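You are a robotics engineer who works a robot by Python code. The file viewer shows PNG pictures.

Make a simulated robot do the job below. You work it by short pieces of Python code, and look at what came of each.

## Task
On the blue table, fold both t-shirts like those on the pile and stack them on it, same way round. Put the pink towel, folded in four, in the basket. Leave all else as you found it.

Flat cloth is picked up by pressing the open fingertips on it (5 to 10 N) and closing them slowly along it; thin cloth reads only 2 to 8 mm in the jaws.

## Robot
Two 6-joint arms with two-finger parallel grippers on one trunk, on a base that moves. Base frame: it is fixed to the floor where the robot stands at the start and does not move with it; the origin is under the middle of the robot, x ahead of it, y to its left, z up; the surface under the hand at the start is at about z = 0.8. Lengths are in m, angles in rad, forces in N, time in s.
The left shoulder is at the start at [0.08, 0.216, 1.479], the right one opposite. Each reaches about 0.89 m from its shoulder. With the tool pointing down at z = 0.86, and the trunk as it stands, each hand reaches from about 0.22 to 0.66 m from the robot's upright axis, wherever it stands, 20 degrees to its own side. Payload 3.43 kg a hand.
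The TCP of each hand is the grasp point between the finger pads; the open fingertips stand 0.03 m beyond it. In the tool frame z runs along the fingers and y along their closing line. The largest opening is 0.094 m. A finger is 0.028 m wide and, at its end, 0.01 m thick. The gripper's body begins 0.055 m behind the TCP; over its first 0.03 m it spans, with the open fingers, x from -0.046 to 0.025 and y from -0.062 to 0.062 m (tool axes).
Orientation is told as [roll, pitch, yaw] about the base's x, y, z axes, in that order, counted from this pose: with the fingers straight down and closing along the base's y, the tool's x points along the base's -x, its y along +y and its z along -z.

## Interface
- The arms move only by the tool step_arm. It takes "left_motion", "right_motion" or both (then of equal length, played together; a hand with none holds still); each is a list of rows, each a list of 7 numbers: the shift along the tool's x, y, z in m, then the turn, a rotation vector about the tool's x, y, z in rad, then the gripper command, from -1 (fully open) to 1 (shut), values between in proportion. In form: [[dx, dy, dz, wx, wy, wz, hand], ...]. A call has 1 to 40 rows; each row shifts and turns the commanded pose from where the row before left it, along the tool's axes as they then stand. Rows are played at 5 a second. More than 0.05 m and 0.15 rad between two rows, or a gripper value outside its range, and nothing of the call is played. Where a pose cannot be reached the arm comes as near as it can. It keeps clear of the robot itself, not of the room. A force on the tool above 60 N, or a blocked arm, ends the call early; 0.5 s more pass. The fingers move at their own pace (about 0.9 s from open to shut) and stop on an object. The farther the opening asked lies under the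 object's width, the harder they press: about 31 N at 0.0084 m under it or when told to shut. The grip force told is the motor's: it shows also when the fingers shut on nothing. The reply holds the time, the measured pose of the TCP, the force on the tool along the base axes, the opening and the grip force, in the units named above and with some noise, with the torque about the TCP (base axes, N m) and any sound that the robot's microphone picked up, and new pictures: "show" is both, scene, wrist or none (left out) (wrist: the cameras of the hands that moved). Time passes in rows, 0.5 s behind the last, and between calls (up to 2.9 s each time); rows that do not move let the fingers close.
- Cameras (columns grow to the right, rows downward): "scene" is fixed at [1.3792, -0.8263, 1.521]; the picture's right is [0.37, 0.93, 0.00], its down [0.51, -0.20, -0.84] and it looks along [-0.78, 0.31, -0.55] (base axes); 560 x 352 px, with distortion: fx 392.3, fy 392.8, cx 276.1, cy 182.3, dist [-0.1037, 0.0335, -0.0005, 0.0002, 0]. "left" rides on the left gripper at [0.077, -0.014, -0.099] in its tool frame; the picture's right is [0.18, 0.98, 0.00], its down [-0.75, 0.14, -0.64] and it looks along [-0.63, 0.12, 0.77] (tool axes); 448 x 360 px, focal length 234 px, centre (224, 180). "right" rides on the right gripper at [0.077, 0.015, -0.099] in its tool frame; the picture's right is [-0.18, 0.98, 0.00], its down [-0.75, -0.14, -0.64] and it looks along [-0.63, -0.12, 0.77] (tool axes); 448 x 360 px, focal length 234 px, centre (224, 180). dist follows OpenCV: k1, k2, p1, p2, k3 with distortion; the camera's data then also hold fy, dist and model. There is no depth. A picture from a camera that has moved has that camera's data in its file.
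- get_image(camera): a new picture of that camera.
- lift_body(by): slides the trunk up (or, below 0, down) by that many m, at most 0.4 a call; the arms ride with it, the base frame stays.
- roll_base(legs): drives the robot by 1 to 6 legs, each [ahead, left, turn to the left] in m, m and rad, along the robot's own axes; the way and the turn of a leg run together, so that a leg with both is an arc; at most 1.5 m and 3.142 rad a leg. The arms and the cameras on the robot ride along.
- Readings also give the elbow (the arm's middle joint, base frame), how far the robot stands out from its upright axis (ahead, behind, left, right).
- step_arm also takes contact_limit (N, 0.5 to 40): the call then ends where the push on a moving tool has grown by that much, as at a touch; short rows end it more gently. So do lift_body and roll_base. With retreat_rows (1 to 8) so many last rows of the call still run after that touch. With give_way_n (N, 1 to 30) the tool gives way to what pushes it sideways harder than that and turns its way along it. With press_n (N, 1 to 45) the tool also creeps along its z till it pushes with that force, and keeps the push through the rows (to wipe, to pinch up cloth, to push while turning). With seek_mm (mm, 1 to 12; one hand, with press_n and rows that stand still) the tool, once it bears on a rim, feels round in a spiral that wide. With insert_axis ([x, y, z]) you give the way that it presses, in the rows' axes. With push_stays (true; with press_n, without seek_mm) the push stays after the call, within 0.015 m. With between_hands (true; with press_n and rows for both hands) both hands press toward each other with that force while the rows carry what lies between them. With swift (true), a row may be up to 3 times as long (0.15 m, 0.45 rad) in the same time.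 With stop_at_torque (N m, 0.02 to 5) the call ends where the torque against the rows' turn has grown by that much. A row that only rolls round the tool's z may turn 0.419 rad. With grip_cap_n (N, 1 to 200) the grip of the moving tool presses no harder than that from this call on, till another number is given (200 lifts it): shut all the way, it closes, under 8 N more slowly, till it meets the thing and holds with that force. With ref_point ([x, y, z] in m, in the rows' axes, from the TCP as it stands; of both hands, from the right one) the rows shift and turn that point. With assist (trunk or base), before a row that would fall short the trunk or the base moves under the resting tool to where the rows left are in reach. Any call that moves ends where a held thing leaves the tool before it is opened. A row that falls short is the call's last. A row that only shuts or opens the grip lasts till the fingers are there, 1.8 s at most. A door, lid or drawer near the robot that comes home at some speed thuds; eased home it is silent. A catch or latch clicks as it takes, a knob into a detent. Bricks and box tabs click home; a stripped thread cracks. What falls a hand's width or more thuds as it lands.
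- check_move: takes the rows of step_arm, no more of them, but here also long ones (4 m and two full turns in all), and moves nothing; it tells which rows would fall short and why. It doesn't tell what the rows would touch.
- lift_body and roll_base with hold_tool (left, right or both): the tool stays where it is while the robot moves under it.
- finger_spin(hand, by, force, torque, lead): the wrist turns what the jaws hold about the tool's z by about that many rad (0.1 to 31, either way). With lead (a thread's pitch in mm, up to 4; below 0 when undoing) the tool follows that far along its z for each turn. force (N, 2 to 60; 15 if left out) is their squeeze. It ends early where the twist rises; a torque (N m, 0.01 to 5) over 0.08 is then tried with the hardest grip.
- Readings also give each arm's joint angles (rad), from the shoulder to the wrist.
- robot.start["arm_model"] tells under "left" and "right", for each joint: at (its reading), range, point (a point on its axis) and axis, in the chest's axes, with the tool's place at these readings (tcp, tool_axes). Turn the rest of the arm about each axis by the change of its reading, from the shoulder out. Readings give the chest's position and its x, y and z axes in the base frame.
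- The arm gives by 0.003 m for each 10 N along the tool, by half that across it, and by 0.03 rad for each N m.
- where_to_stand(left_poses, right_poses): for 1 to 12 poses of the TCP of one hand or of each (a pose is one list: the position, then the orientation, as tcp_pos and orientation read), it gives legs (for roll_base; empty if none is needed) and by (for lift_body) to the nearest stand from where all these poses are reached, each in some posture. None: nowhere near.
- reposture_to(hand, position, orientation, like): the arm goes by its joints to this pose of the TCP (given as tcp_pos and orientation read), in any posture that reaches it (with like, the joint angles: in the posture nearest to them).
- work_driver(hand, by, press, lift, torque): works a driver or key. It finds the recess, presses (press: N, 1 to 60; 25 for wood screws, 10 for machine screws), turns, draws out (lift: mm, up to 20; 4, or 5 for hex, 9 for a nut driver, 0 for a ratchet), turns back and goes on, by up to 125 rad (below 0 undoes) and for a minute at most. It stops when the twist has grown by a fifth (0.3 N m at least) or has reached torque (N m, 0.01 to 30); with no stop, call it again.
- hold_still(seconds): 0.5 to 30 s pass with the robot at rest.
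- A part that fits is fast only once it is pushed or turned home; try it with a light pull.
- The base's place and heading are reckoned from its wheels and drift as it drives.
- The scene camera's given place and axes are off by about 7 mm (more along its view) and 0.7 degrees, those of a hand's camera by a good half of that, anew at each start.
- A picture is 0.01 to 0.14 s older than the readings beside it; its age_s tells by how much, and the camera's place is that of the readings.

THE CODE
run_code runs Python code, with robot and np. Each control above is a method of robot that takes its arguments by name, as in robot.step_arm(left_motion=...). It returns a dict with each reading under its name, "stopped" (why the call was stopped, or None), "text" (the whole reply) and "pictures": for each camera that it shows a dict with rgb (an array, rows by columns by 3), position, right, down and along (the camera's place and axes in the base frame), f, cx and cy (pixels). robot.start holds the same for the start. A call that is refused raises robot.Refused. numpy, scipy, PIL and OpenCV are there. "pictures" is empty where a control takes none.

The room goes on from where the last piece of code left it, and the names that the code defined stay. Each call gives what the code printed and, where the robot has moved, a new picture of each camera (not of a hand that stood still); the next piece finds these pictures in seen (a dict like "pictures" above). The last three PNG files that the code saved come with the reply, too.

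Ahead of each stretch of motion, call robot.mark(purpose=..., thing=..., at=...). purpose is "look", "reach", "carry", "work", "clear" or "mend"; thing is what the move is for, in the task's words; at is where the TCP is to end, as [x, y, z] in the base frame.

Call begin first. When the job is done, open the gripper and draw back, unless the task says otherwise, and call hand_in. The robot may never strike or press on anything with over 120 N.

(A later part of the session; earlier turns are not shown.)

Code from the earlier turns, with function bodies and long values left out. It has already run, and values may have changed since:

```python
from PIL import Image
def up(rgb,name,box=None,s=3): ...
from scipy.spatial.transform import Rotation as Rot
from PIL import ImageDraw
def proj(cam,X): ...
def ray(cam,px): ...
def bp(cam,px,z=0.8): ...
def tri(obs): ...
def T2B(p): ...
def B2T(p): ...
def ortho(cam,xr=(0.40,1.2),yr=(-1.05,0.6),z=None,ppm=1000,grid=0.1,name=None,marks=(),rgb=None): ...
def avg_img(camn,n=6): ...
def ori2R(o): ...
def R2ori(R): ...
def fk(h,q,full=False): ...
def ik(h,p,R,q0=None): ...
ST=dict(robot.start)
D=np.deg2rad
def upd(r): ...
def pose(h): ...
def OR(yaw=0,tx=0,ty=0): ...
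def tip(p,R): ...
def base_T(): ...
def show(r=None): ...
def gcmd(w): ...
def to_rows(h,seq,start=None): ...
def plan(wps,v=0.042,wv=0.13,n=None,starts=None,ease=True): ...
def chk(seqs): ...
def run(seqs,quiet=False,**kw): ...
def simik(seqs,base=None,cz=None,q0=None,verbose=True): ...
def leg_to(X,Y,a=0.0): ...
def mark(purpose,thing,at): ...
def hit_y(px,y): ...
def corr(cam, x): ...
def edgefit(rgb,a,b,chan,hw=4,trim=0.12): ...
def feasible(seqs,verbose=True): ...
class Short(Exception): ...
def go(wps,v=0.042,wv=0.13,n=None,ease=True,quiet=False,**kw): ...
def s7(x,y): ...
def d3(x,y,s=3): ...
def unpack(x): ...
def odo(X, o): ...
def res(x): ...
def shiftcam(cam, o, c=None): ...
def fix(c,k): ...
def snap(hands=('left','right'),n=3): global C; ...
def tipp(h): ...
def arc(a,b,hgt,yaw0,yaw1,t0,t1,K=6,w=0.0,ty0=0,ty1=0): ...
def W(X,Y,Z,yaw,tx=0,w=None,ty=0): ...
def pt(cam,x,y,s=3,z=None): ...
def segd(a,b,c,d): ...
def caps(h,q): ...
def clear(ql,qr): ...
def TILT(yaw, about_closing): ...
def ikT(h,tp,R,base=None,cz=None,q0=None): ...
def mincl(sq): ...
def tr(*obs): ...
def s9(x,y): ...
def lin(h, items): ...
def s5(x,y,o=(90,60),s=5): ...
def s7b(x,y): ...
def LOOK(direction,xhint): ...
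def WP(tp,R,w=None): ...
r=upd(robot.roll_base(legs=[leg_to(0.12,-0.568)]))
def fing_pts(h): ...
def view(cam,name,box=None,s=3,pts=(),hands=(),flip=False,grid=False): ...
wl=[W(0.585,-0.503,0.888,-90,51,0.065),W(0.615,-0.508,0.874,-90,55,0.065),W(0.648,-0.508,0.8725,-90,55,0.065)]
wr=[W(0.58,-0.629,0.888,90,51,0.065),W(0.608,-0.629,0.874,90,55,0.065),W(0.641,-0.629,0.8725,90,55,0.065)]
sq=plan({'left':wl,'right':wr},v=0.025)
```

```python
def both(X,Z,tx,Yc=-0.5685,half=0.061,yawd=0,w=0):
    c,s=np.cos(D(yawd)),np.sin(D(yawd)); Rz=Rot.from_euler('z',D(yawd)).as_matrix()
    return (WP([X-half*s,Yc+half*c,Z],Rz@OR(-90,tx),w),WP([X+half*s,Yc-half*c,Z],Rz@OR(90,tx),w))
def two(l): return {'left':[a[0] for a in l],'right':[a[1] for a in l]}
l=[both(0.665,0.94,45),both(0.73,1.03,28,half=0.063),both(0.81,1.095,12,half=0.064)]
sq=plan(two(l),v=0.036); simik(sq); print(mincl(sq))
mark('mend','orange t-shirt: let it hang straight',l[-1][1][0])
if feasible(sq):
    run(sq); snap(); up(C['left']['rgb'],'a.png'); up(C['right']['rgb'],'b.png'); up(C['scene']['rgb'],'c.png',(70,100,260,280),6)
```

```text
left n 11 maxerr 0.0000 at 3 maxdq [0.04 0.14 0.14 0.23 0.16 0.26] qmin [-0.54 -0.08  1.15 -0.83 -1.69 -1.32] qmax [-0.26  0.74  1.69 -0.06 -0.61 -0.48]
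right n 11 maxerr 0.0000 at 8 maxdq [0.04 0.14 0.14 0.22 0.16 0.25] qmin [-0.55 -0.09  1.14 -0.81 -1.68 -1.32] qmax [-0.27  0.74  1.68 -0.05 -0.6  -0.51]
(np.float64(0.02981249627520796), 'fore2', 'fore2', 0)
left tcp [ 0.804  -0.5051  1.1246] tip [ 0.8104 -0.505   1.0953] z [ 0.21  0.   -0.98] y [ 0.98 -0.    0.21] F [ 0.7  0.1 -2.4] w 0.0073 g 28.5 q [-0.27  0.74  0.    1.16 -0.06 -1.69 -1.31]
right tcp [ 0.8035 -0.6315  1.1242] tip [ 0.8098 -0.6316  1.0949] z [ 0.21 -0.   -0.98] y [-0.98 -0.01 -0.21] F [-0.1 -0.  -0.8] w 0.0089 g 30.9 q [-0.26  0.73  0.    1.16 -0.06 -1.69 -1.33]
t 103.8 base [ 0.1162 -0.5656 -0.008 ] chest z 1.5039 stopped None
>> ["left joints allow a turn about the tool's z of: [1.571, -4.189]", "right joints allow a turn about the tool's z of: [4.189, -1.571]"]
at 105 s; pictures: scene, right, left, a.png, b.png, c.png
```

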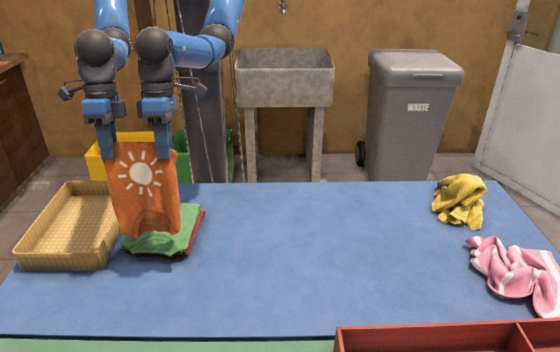

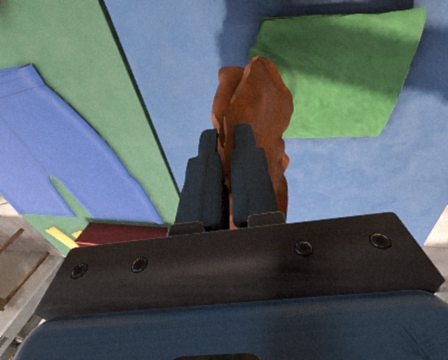

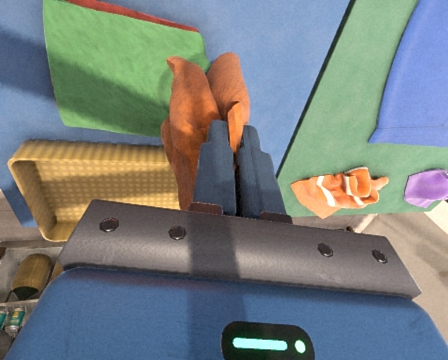

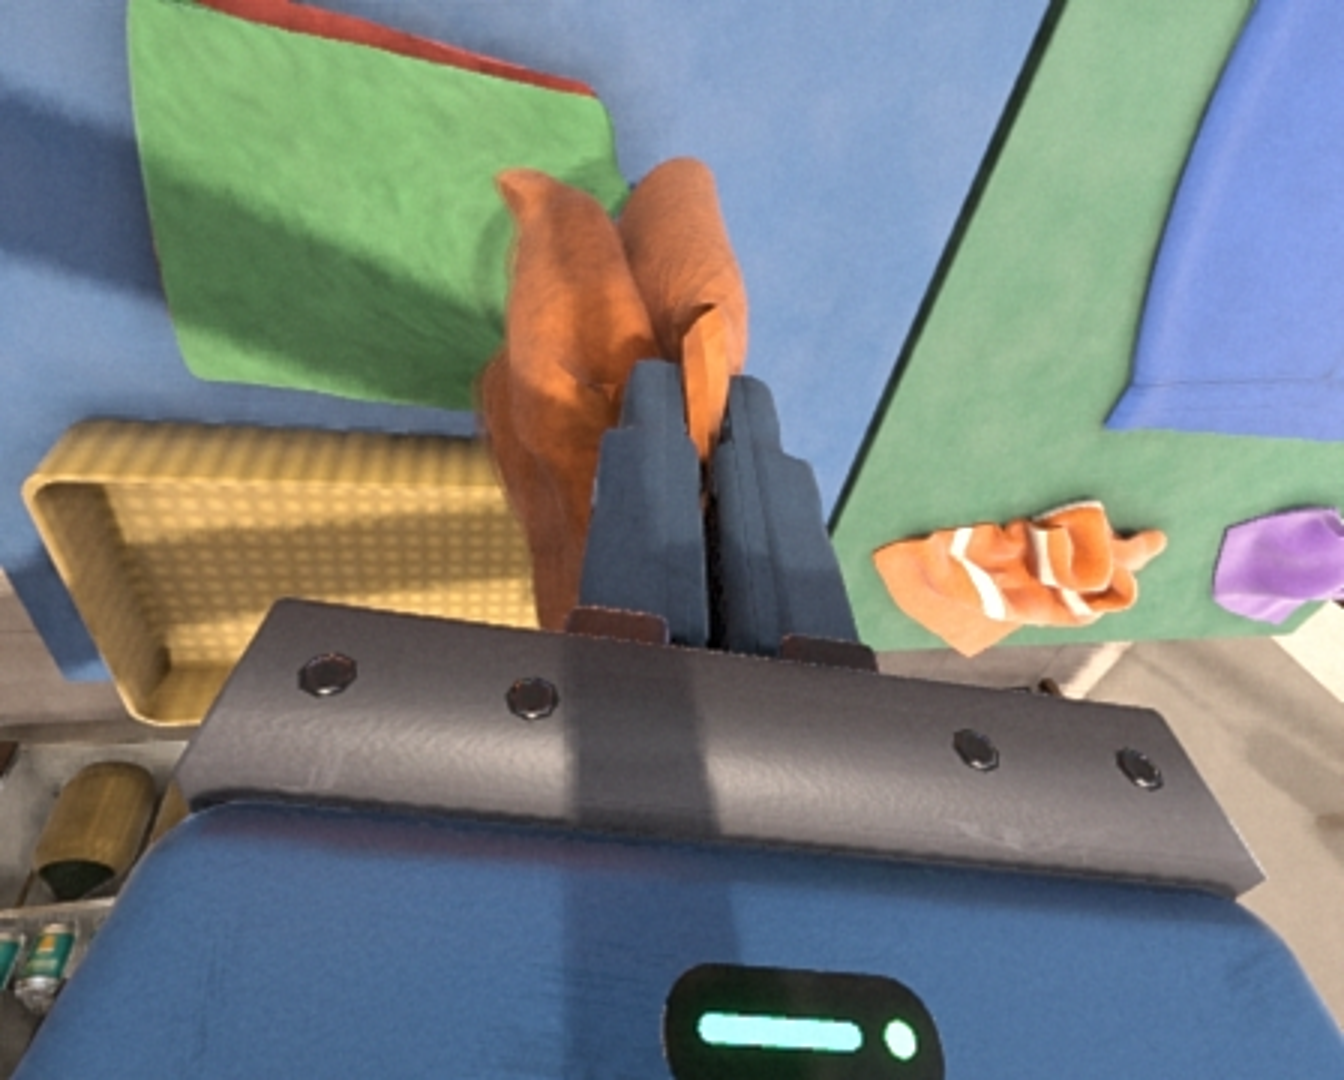

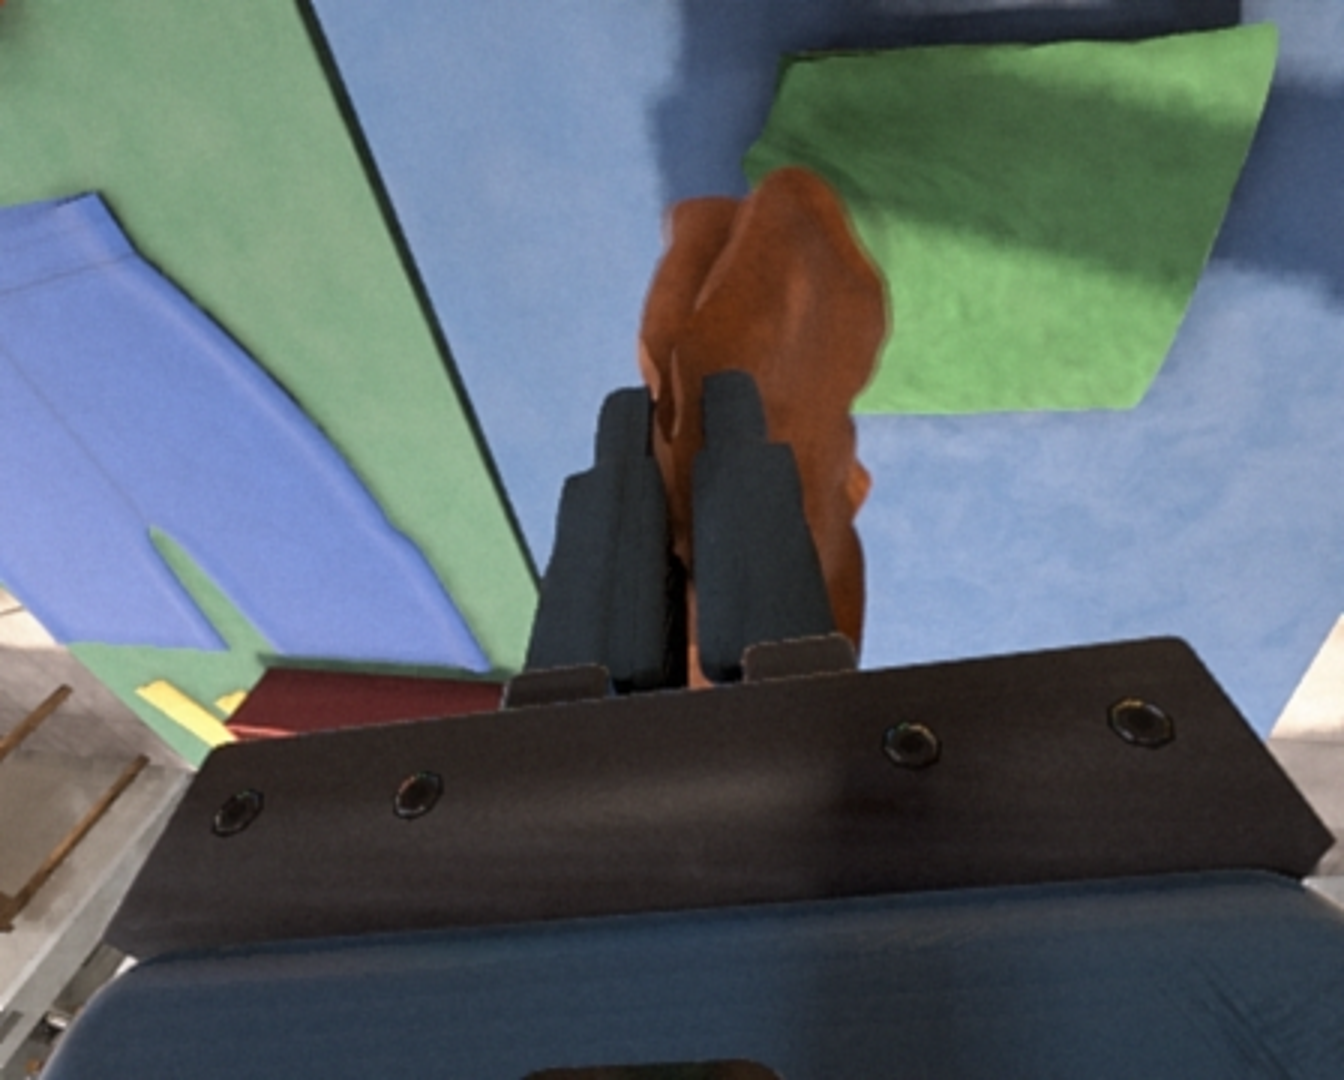

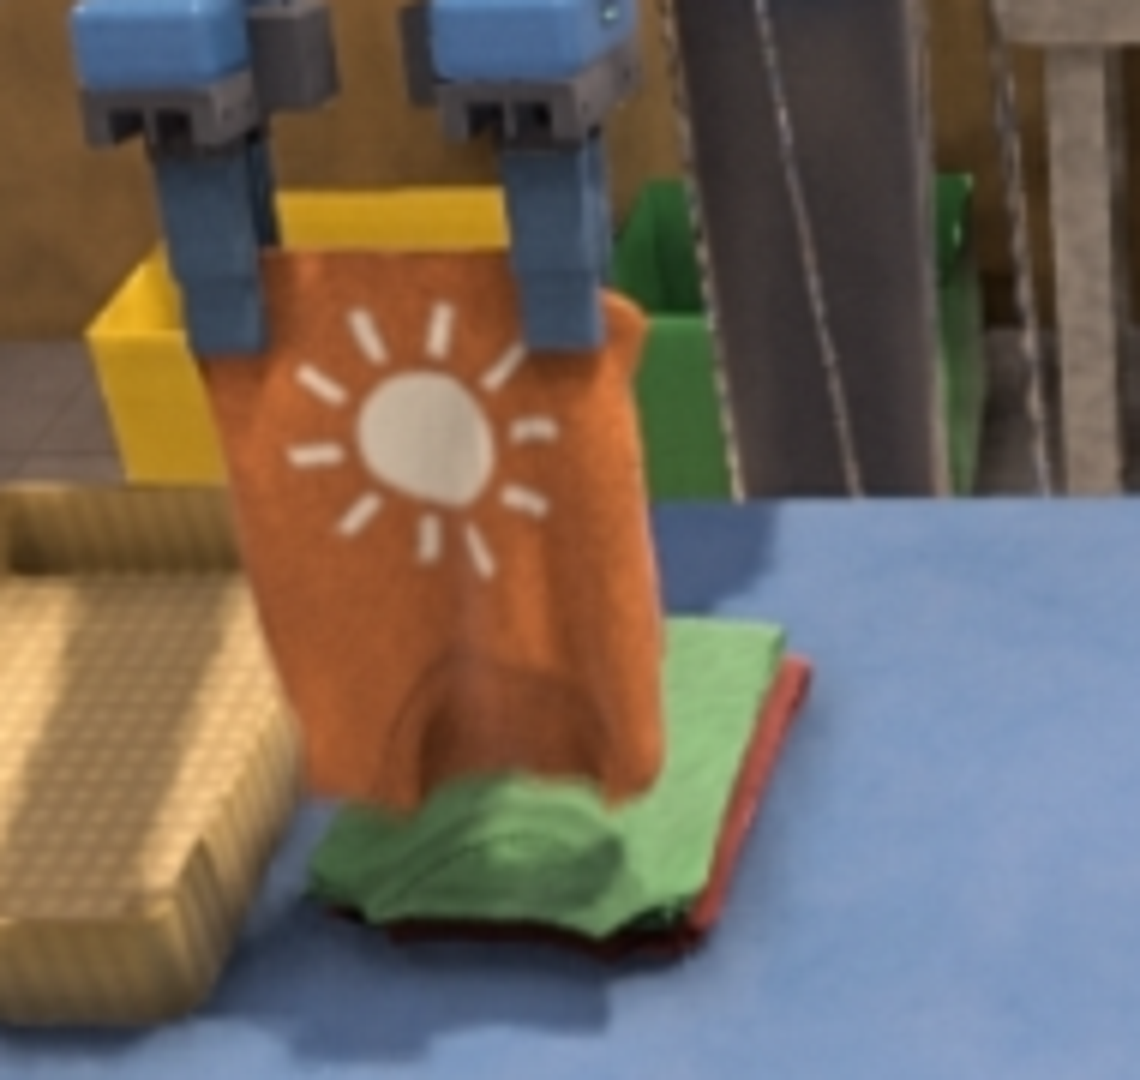

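```python
l=[both(0.89,1.078,31,half=0.064,Yc=-0.575),both(0.895,1.035,38,half=0.064,Yc=-0.576),both(0.862,0.998,42,half=0.064,Yc=-0.575,yawd=-2),both(0.79,0.978,46,half=0.064,Yc=-0.573,yawd=-3),both(0.745,0.962,49,half=0.064,Yc=-0.571,yawd=-3)]
sq=plan(two(l),v=0.028); simik(sq); print(mincl(sq))
mark('mend','orange t-shirt: lay it on the pile',[0.62,-0.63,0.88])
if feasible(sq):
    run(sq); snap(); up(C['left']['rgb'],'a.png'); up(C['right']['rgb'],'b.png'); up(C['scene']['rgb'],'c.png',(70,120,260,290),6)
```

```text
left n 13 maxerr 0.0000 at 7 maxdq [0.02 0.09 0.11 0.04 0.18 0.04] qmin [-0.37  0.13  0.93 -0.35 -1.59 -1.32] qmax [-0.26  0.79  1.45 -0.07 -0.78 -1.1 ]
right n 13 maxerr 0.0000 at 7 maxdq [0.02 0.09 0.1  0.04 0.17 0.06] qmin [-0.41  0.13  0.94 -0.46 -1.58 -1.33] qmax [-0.25  0.79  1.45 -0.07 -0.83 -0.94]
(np.float64(0.03654113051476099), 'fore2', 'fore2', 0)
left tcp [ 0.7255 -0.5064  0.9823] tip [ 0.7479 -0.5074  0.9624] z [ 0.75 -0.03 -0.66] y [ 0.66 -0.03  0.75] F [ 2.3 -0.1 -1.9] w 0.0073 g 28.1 q [-0.38  0.13  0.    1.46 -0.36 -0.8  -1.09]
right tcp [ 0.7192 -0.6337  0.9824] tip [ 0.7417 -0.6348  0.9627] z [ 0.75 -0.04 -0.66] y [-0.66  0.04 -0.75] F [ 0.2 -0.2  0.3] w 0.0086 g 30.5 q [-0.4   0.12  0.    1.47 -0.45 -0.84 -0.96]
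t 107.8 base [ 0.1162 -0.5656 -0.008 ] chest z 1.504 stopped None
>> ["left joints allow a turn about the tool's z of: [1.92, -4.014]", "right joints allow a turn about the tool's z of: [3.84, -1.92]"]
at 108 s; pictures: scene, right, left, a.png, b.png, c.png
```

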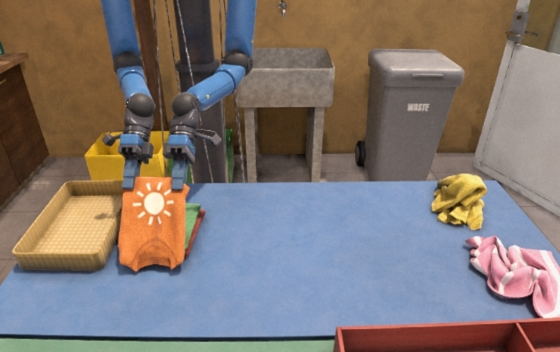

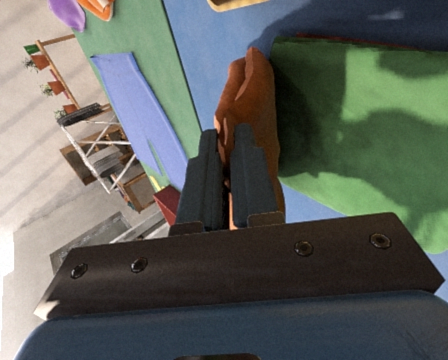

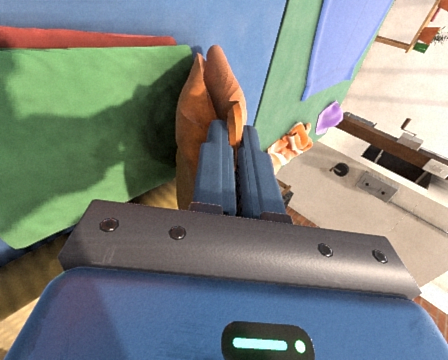

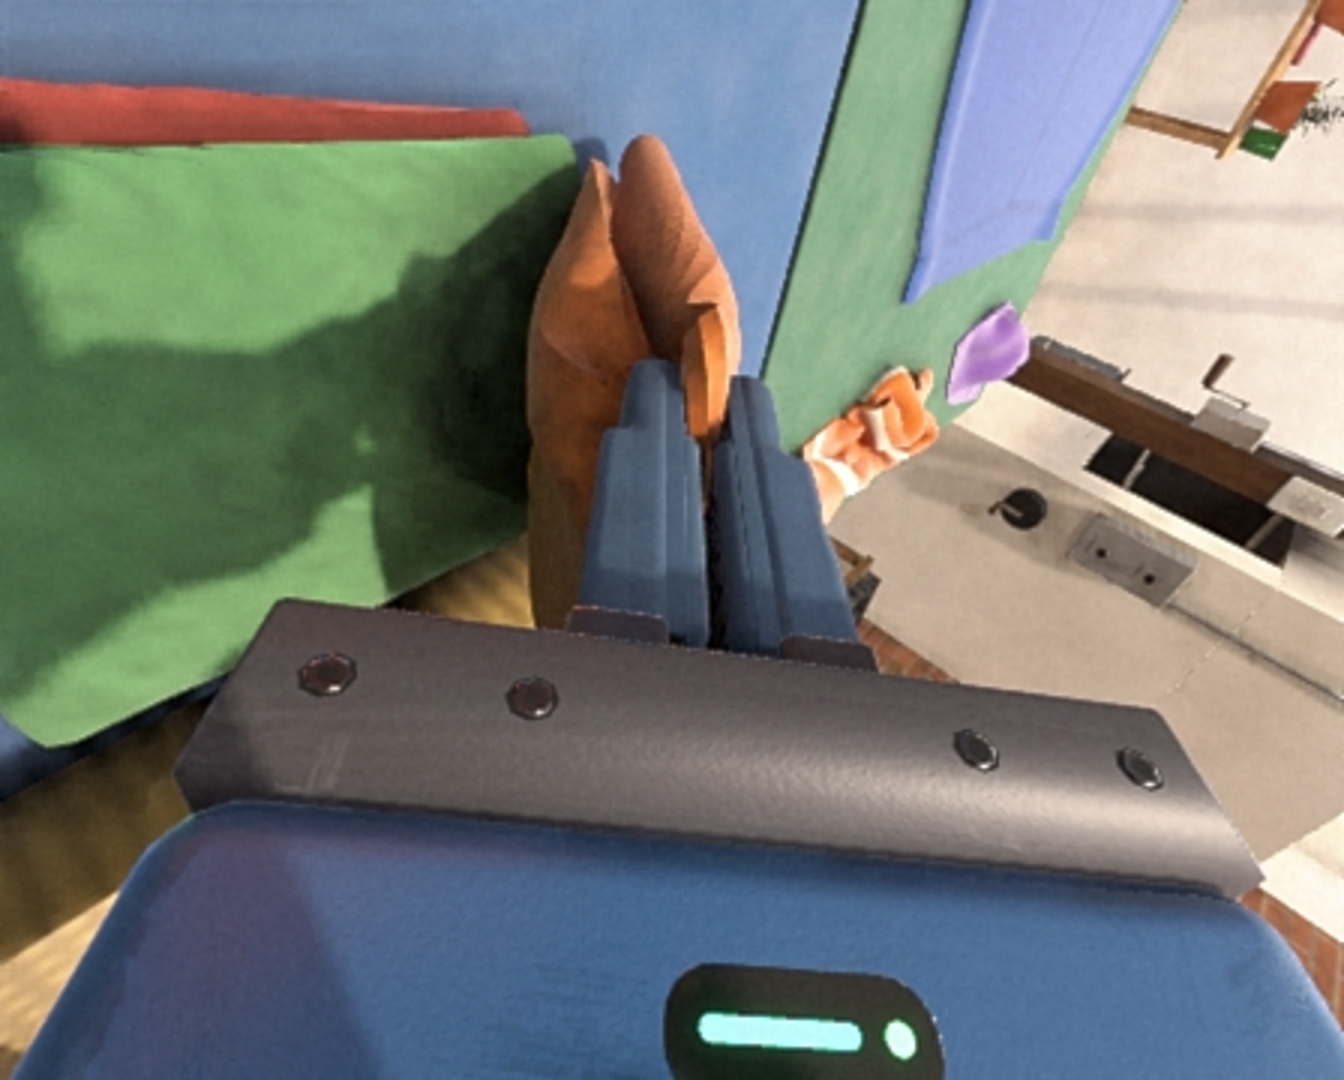

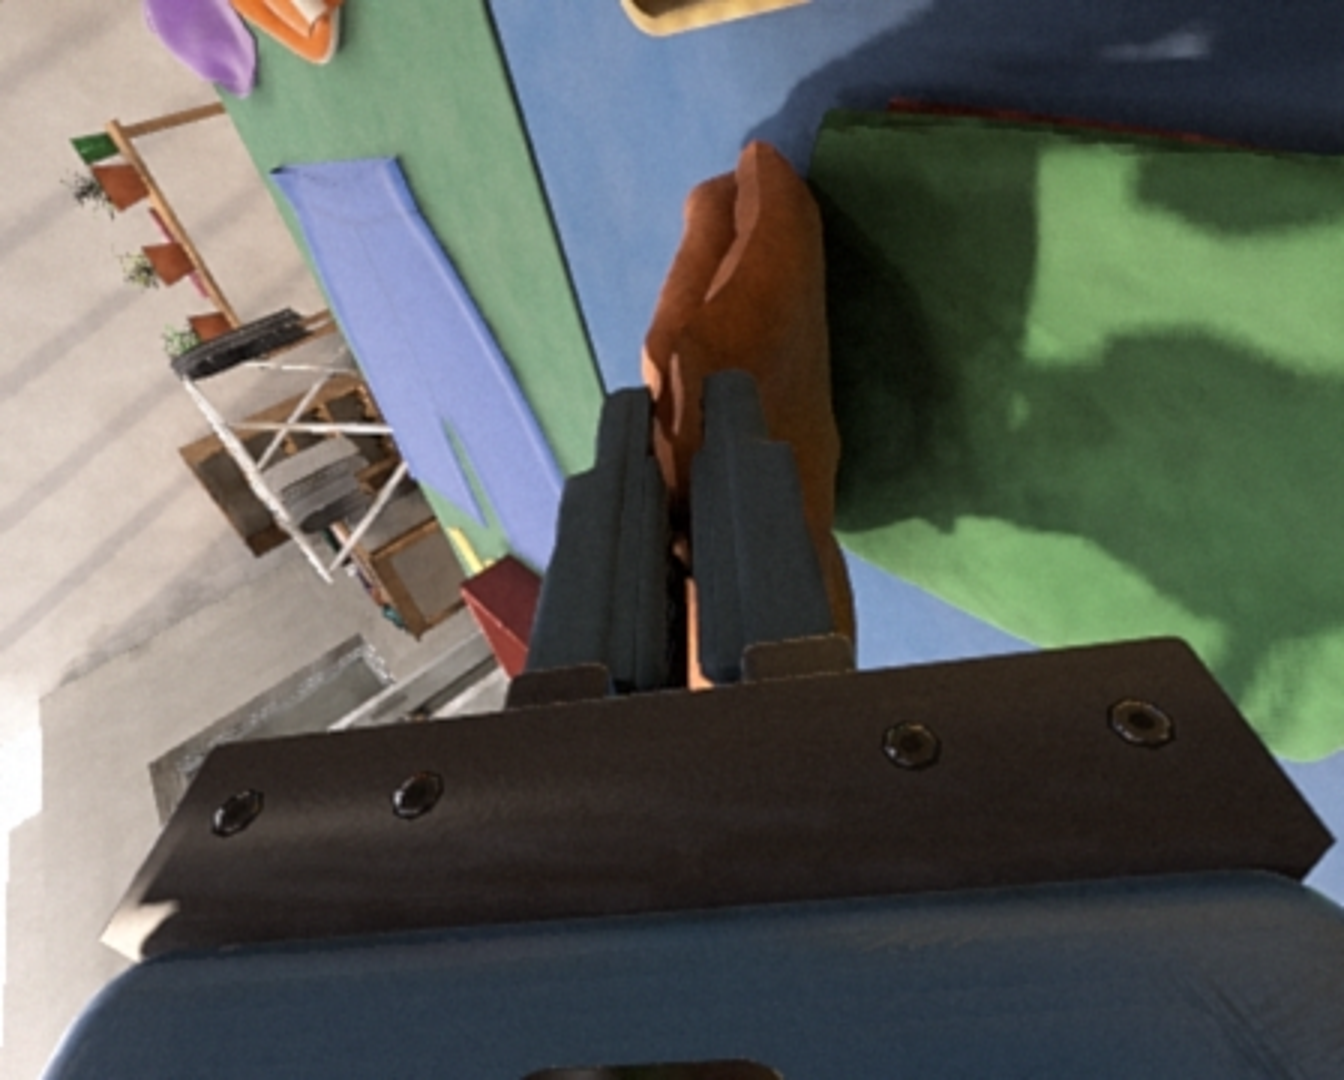

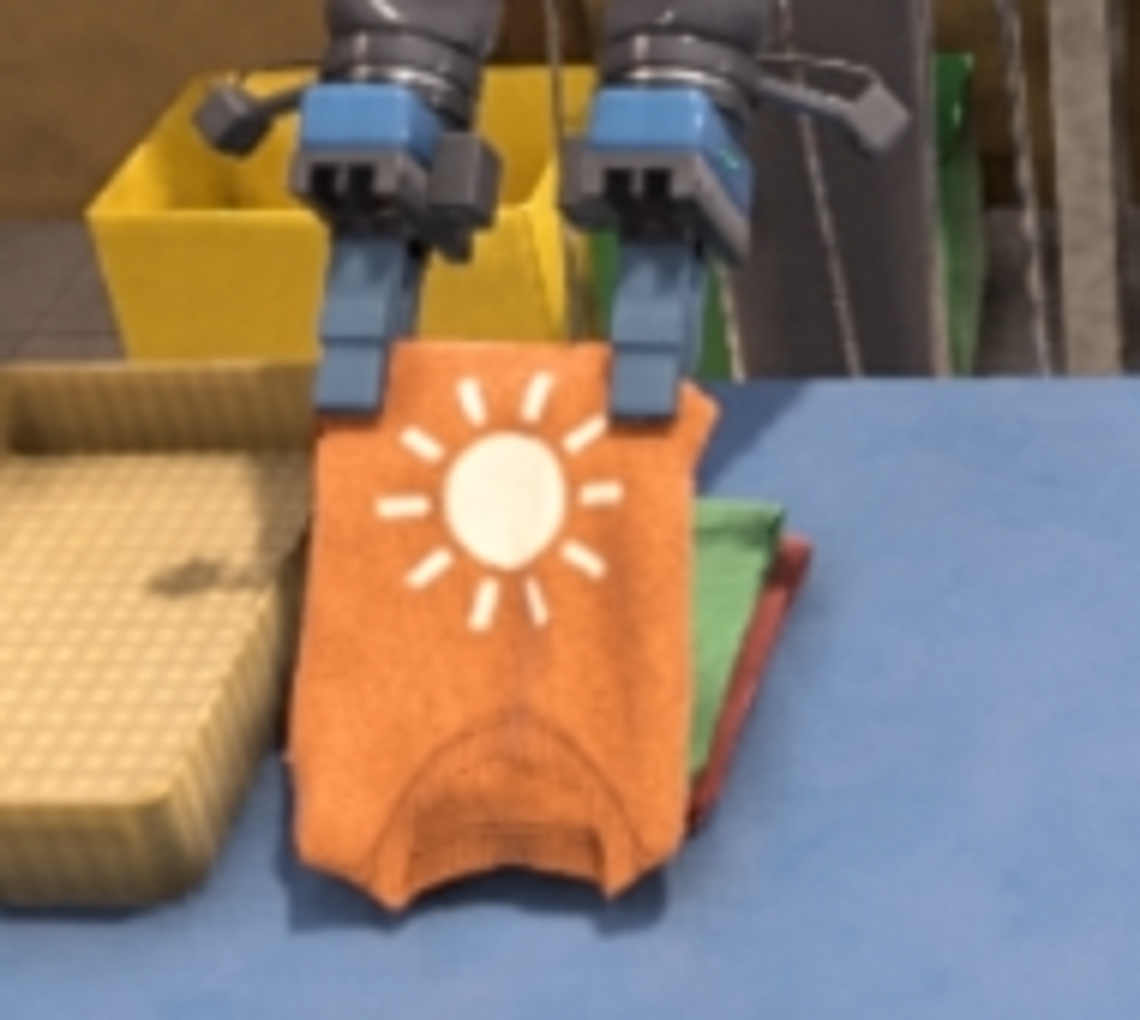

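```python
l=[both(0.70,0.93,52,half=0.064,Yc=-0.570,yawd=-3),both(0.662,0.893,54,half=0.064,Yc=-0.569,yawd=-3),both(0.646,0.862,55,half=0.064,Yc=-0.569,yawd=-3)]
go(two(l),v=0.024)
snap(); up(C['left']['rgb'],'a.png'); up(C['scene']['rgb'],'c.png',(90,140,260,280),7)
ortho(C['scene'],name='b.png',xr=(0.56,0.9),yr=(-0.72,-0.42),ppm=3000,grid=0.02,z=0.85)
```

```text
left tcp [ 0.6247 -0.5034  0.8778] tip [ 0.6493 -0.5048  0.8607] z [ 0.82 -0.05 -0.57] y [ 0.57 -0.03  0.82] F [ 2.7 -0.8 -1.4] w 0.0073 g 28.1 q [-0.51 -0.07  0.    1.29 -0.92 -0.48 -0.43]
right tcp [ 0.6175 -0.6313  0.8793] tip [ 0.6419 -0.6327  0.862 ] z [ 0.82 -0.05 -0.58] y [-0.58  0.03 -0.82] F [1.5 0.1 1.4] w 0.0086 g 30.7 q [-0.56 -0.07  0.    1.29 -0.98 -0.6  -0.3 ]
t 110.2 base [ 0.1162 -0.5656 -0.008 ] chest z 1.504 stopped None
>> ["left joints allow a turn about the tool's z of: [2.443, -3.316]", "right joints allow a turn about the tool's z of: [3.316, -2.618]"]
at 110 s; pictures: scene, right, left, a.png, c.png, b.png
```

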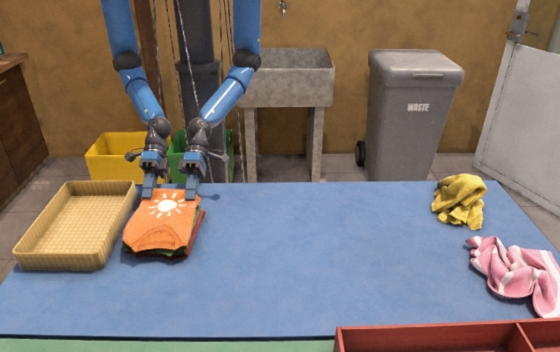

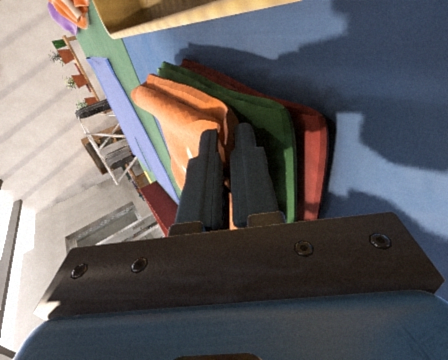

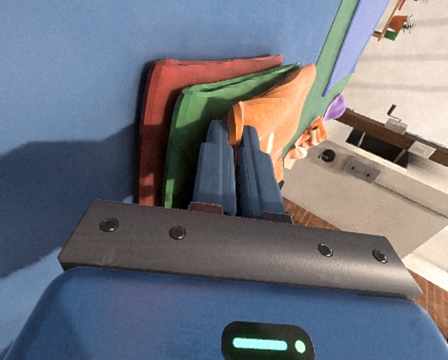

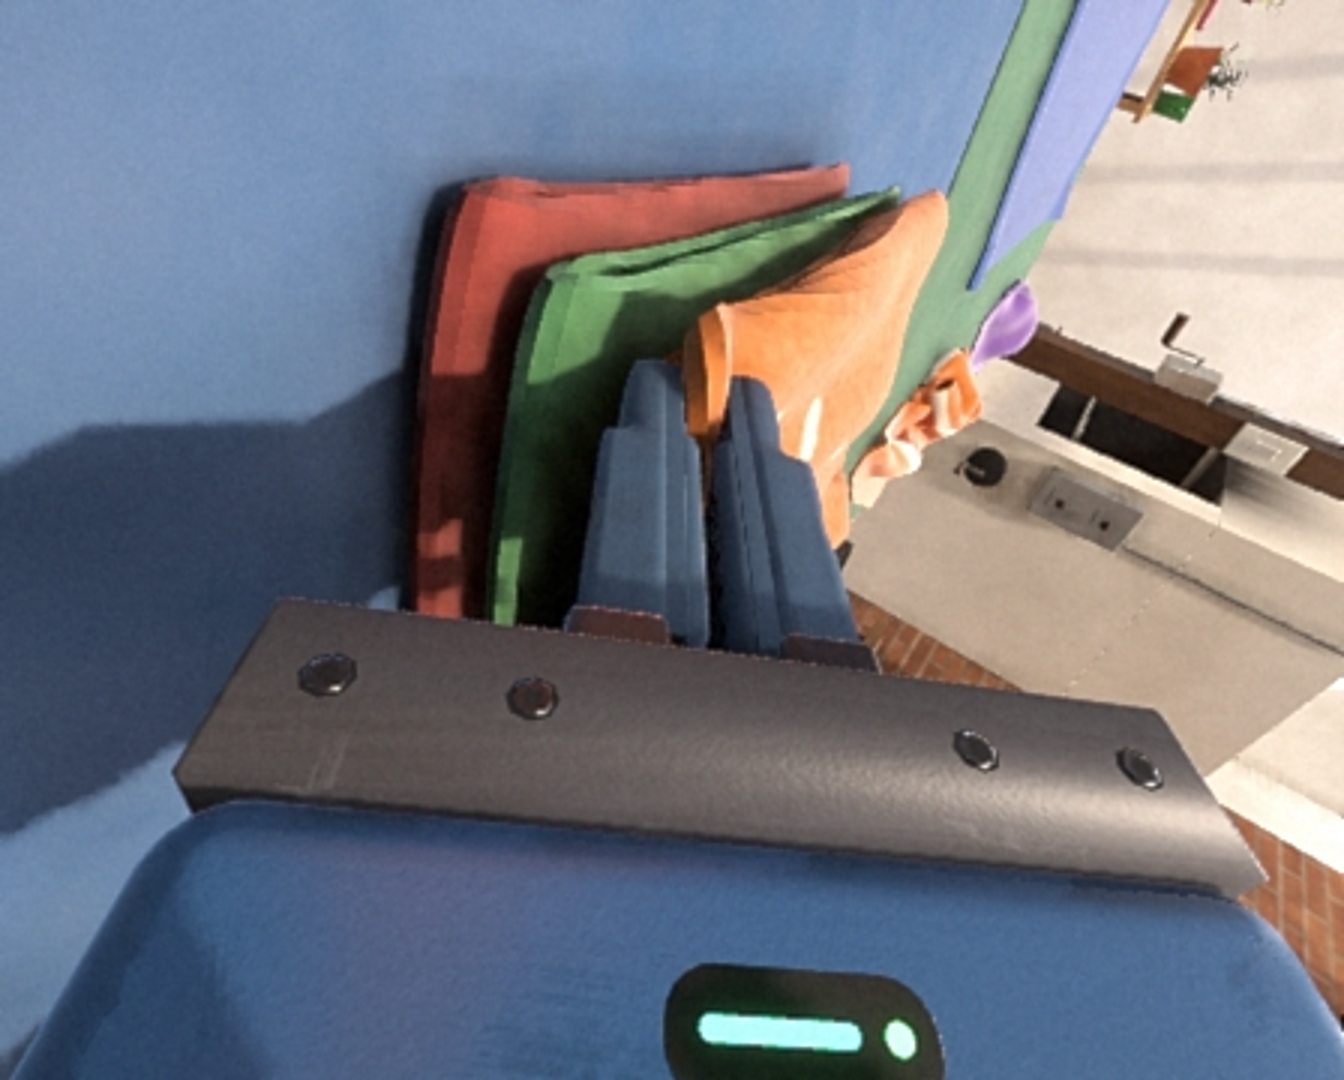

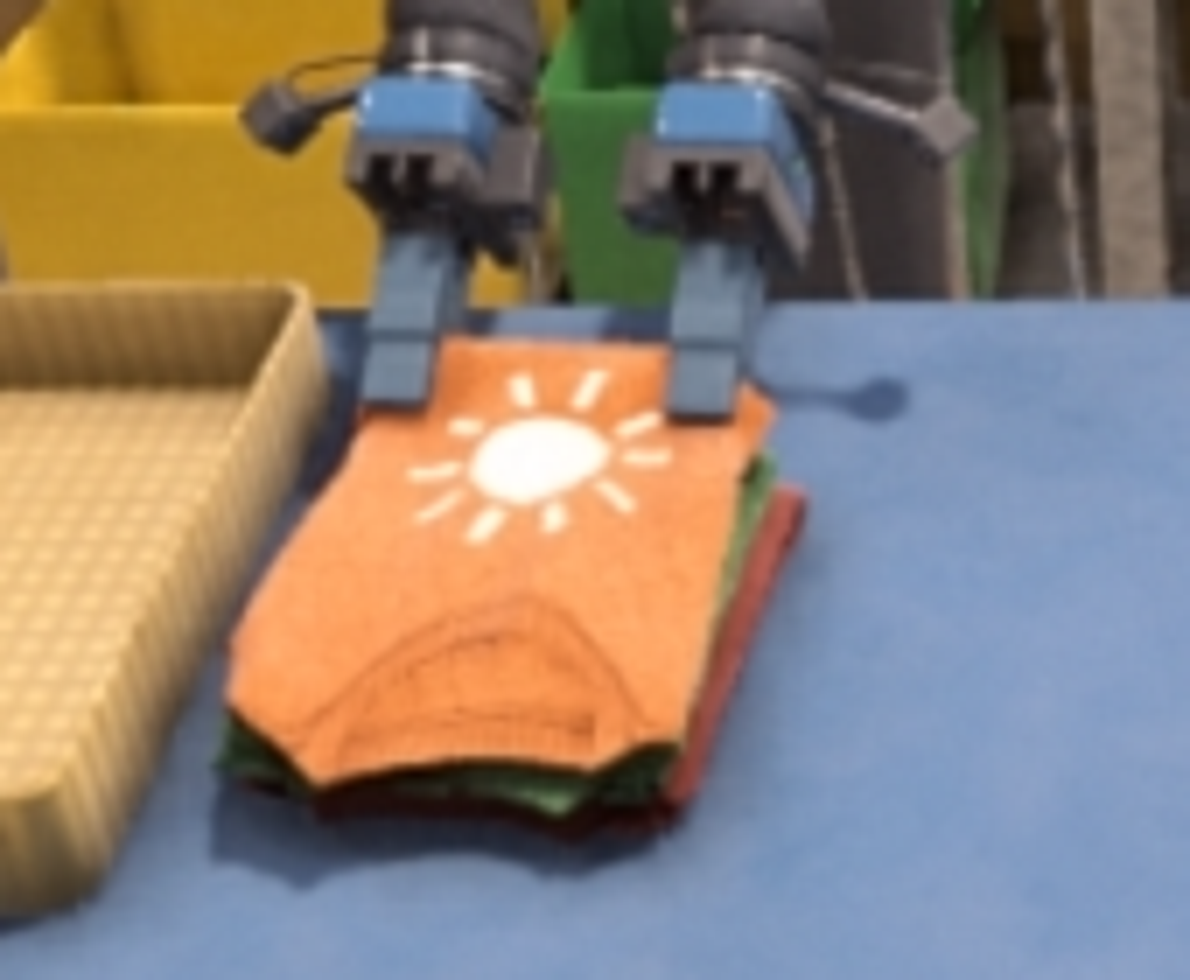

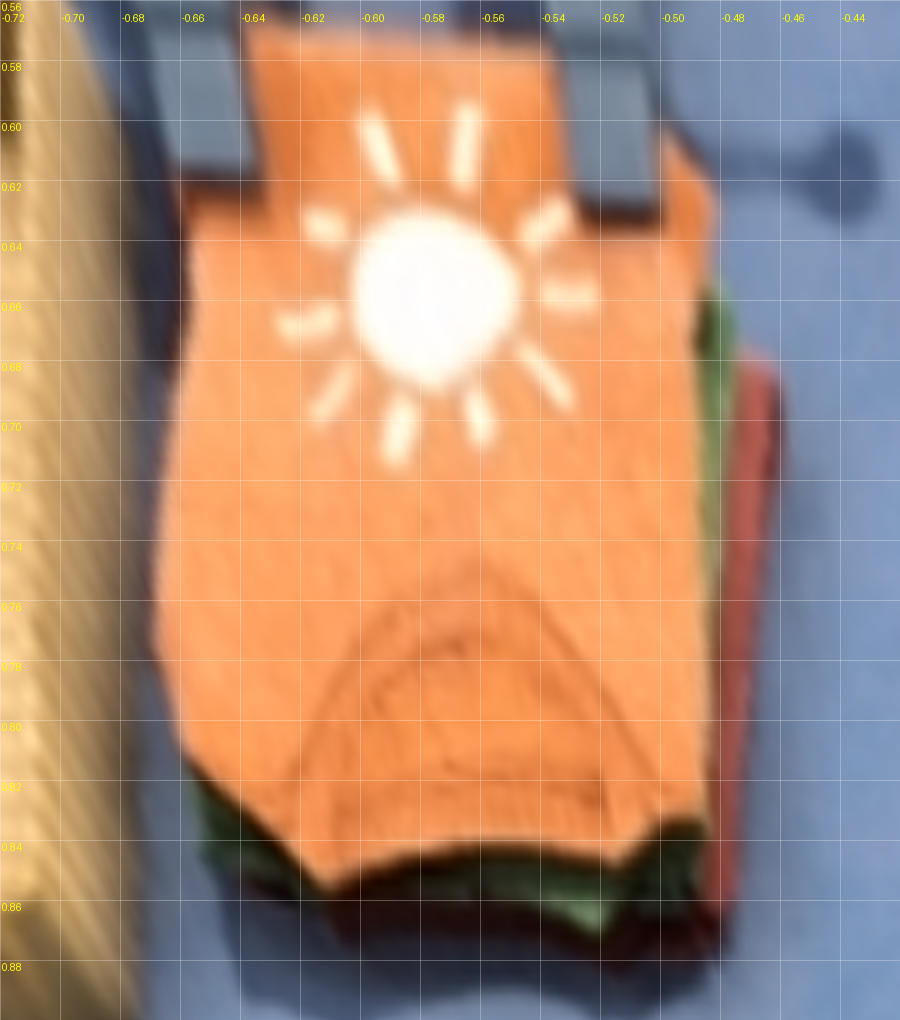

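```python
k=dict(half=0.064,Yc=-0.569,yawd=-3)
l=[both(0.641,0.860,55,w=0,**k),both(0.640,0.863,54,w=0.022,**k),both(0.615,0.868,53,w=0.028,**k),both(0.58,0.895,48,w=0.035,**k)]
mark('clear','orange t-shirt',l[-1][1][0])
go(two(l),v=0.016)
snap(); up(C['left']['rgb'],'a.png'); up(C['right']['rgb'],'b.png'); up(C['scene']['rgb'],'c.png',(90,140,260,280),7)
```

```text
left tcp [ 0.5614 -0.5039  0.9152] tip [ 0.5836 -0.5051  0.8951] z [ 0.74 -0.04 -0.67] y [ 0.67 -0.03  0.74] F [ 2.7  0.2 -0.8] w 0.0353 g 0.0 q [-0.61 -0.24  0.    1.64 -0.63 -0.75 -0.68]
right tcp [ 0.5541 -0.6322  0.9145] tip [ 0.5764 -0.6332  0.8945] z [ 0.74 -0.03 -0.67] y [-0.67  0.03 -0.74] F [ 0.4 -1.3 -1.3] w 0.0356 g 0.0 q [-0.65 -0.24  0.    1.64 -0.7  -0.82 -0.55]
t 112.2 base [ 0.1162 -0.5657 -0.008 ] chest z 1.5039 stopped None
>> ["left joints allow a turn about the tool's z of: [2.269, -3.665]", "right joints allow a turn about the tool's z of: [3.491, -2.443]"]
at 112 s; pictures: scene, right, left, a.png, b.png, c.png
```

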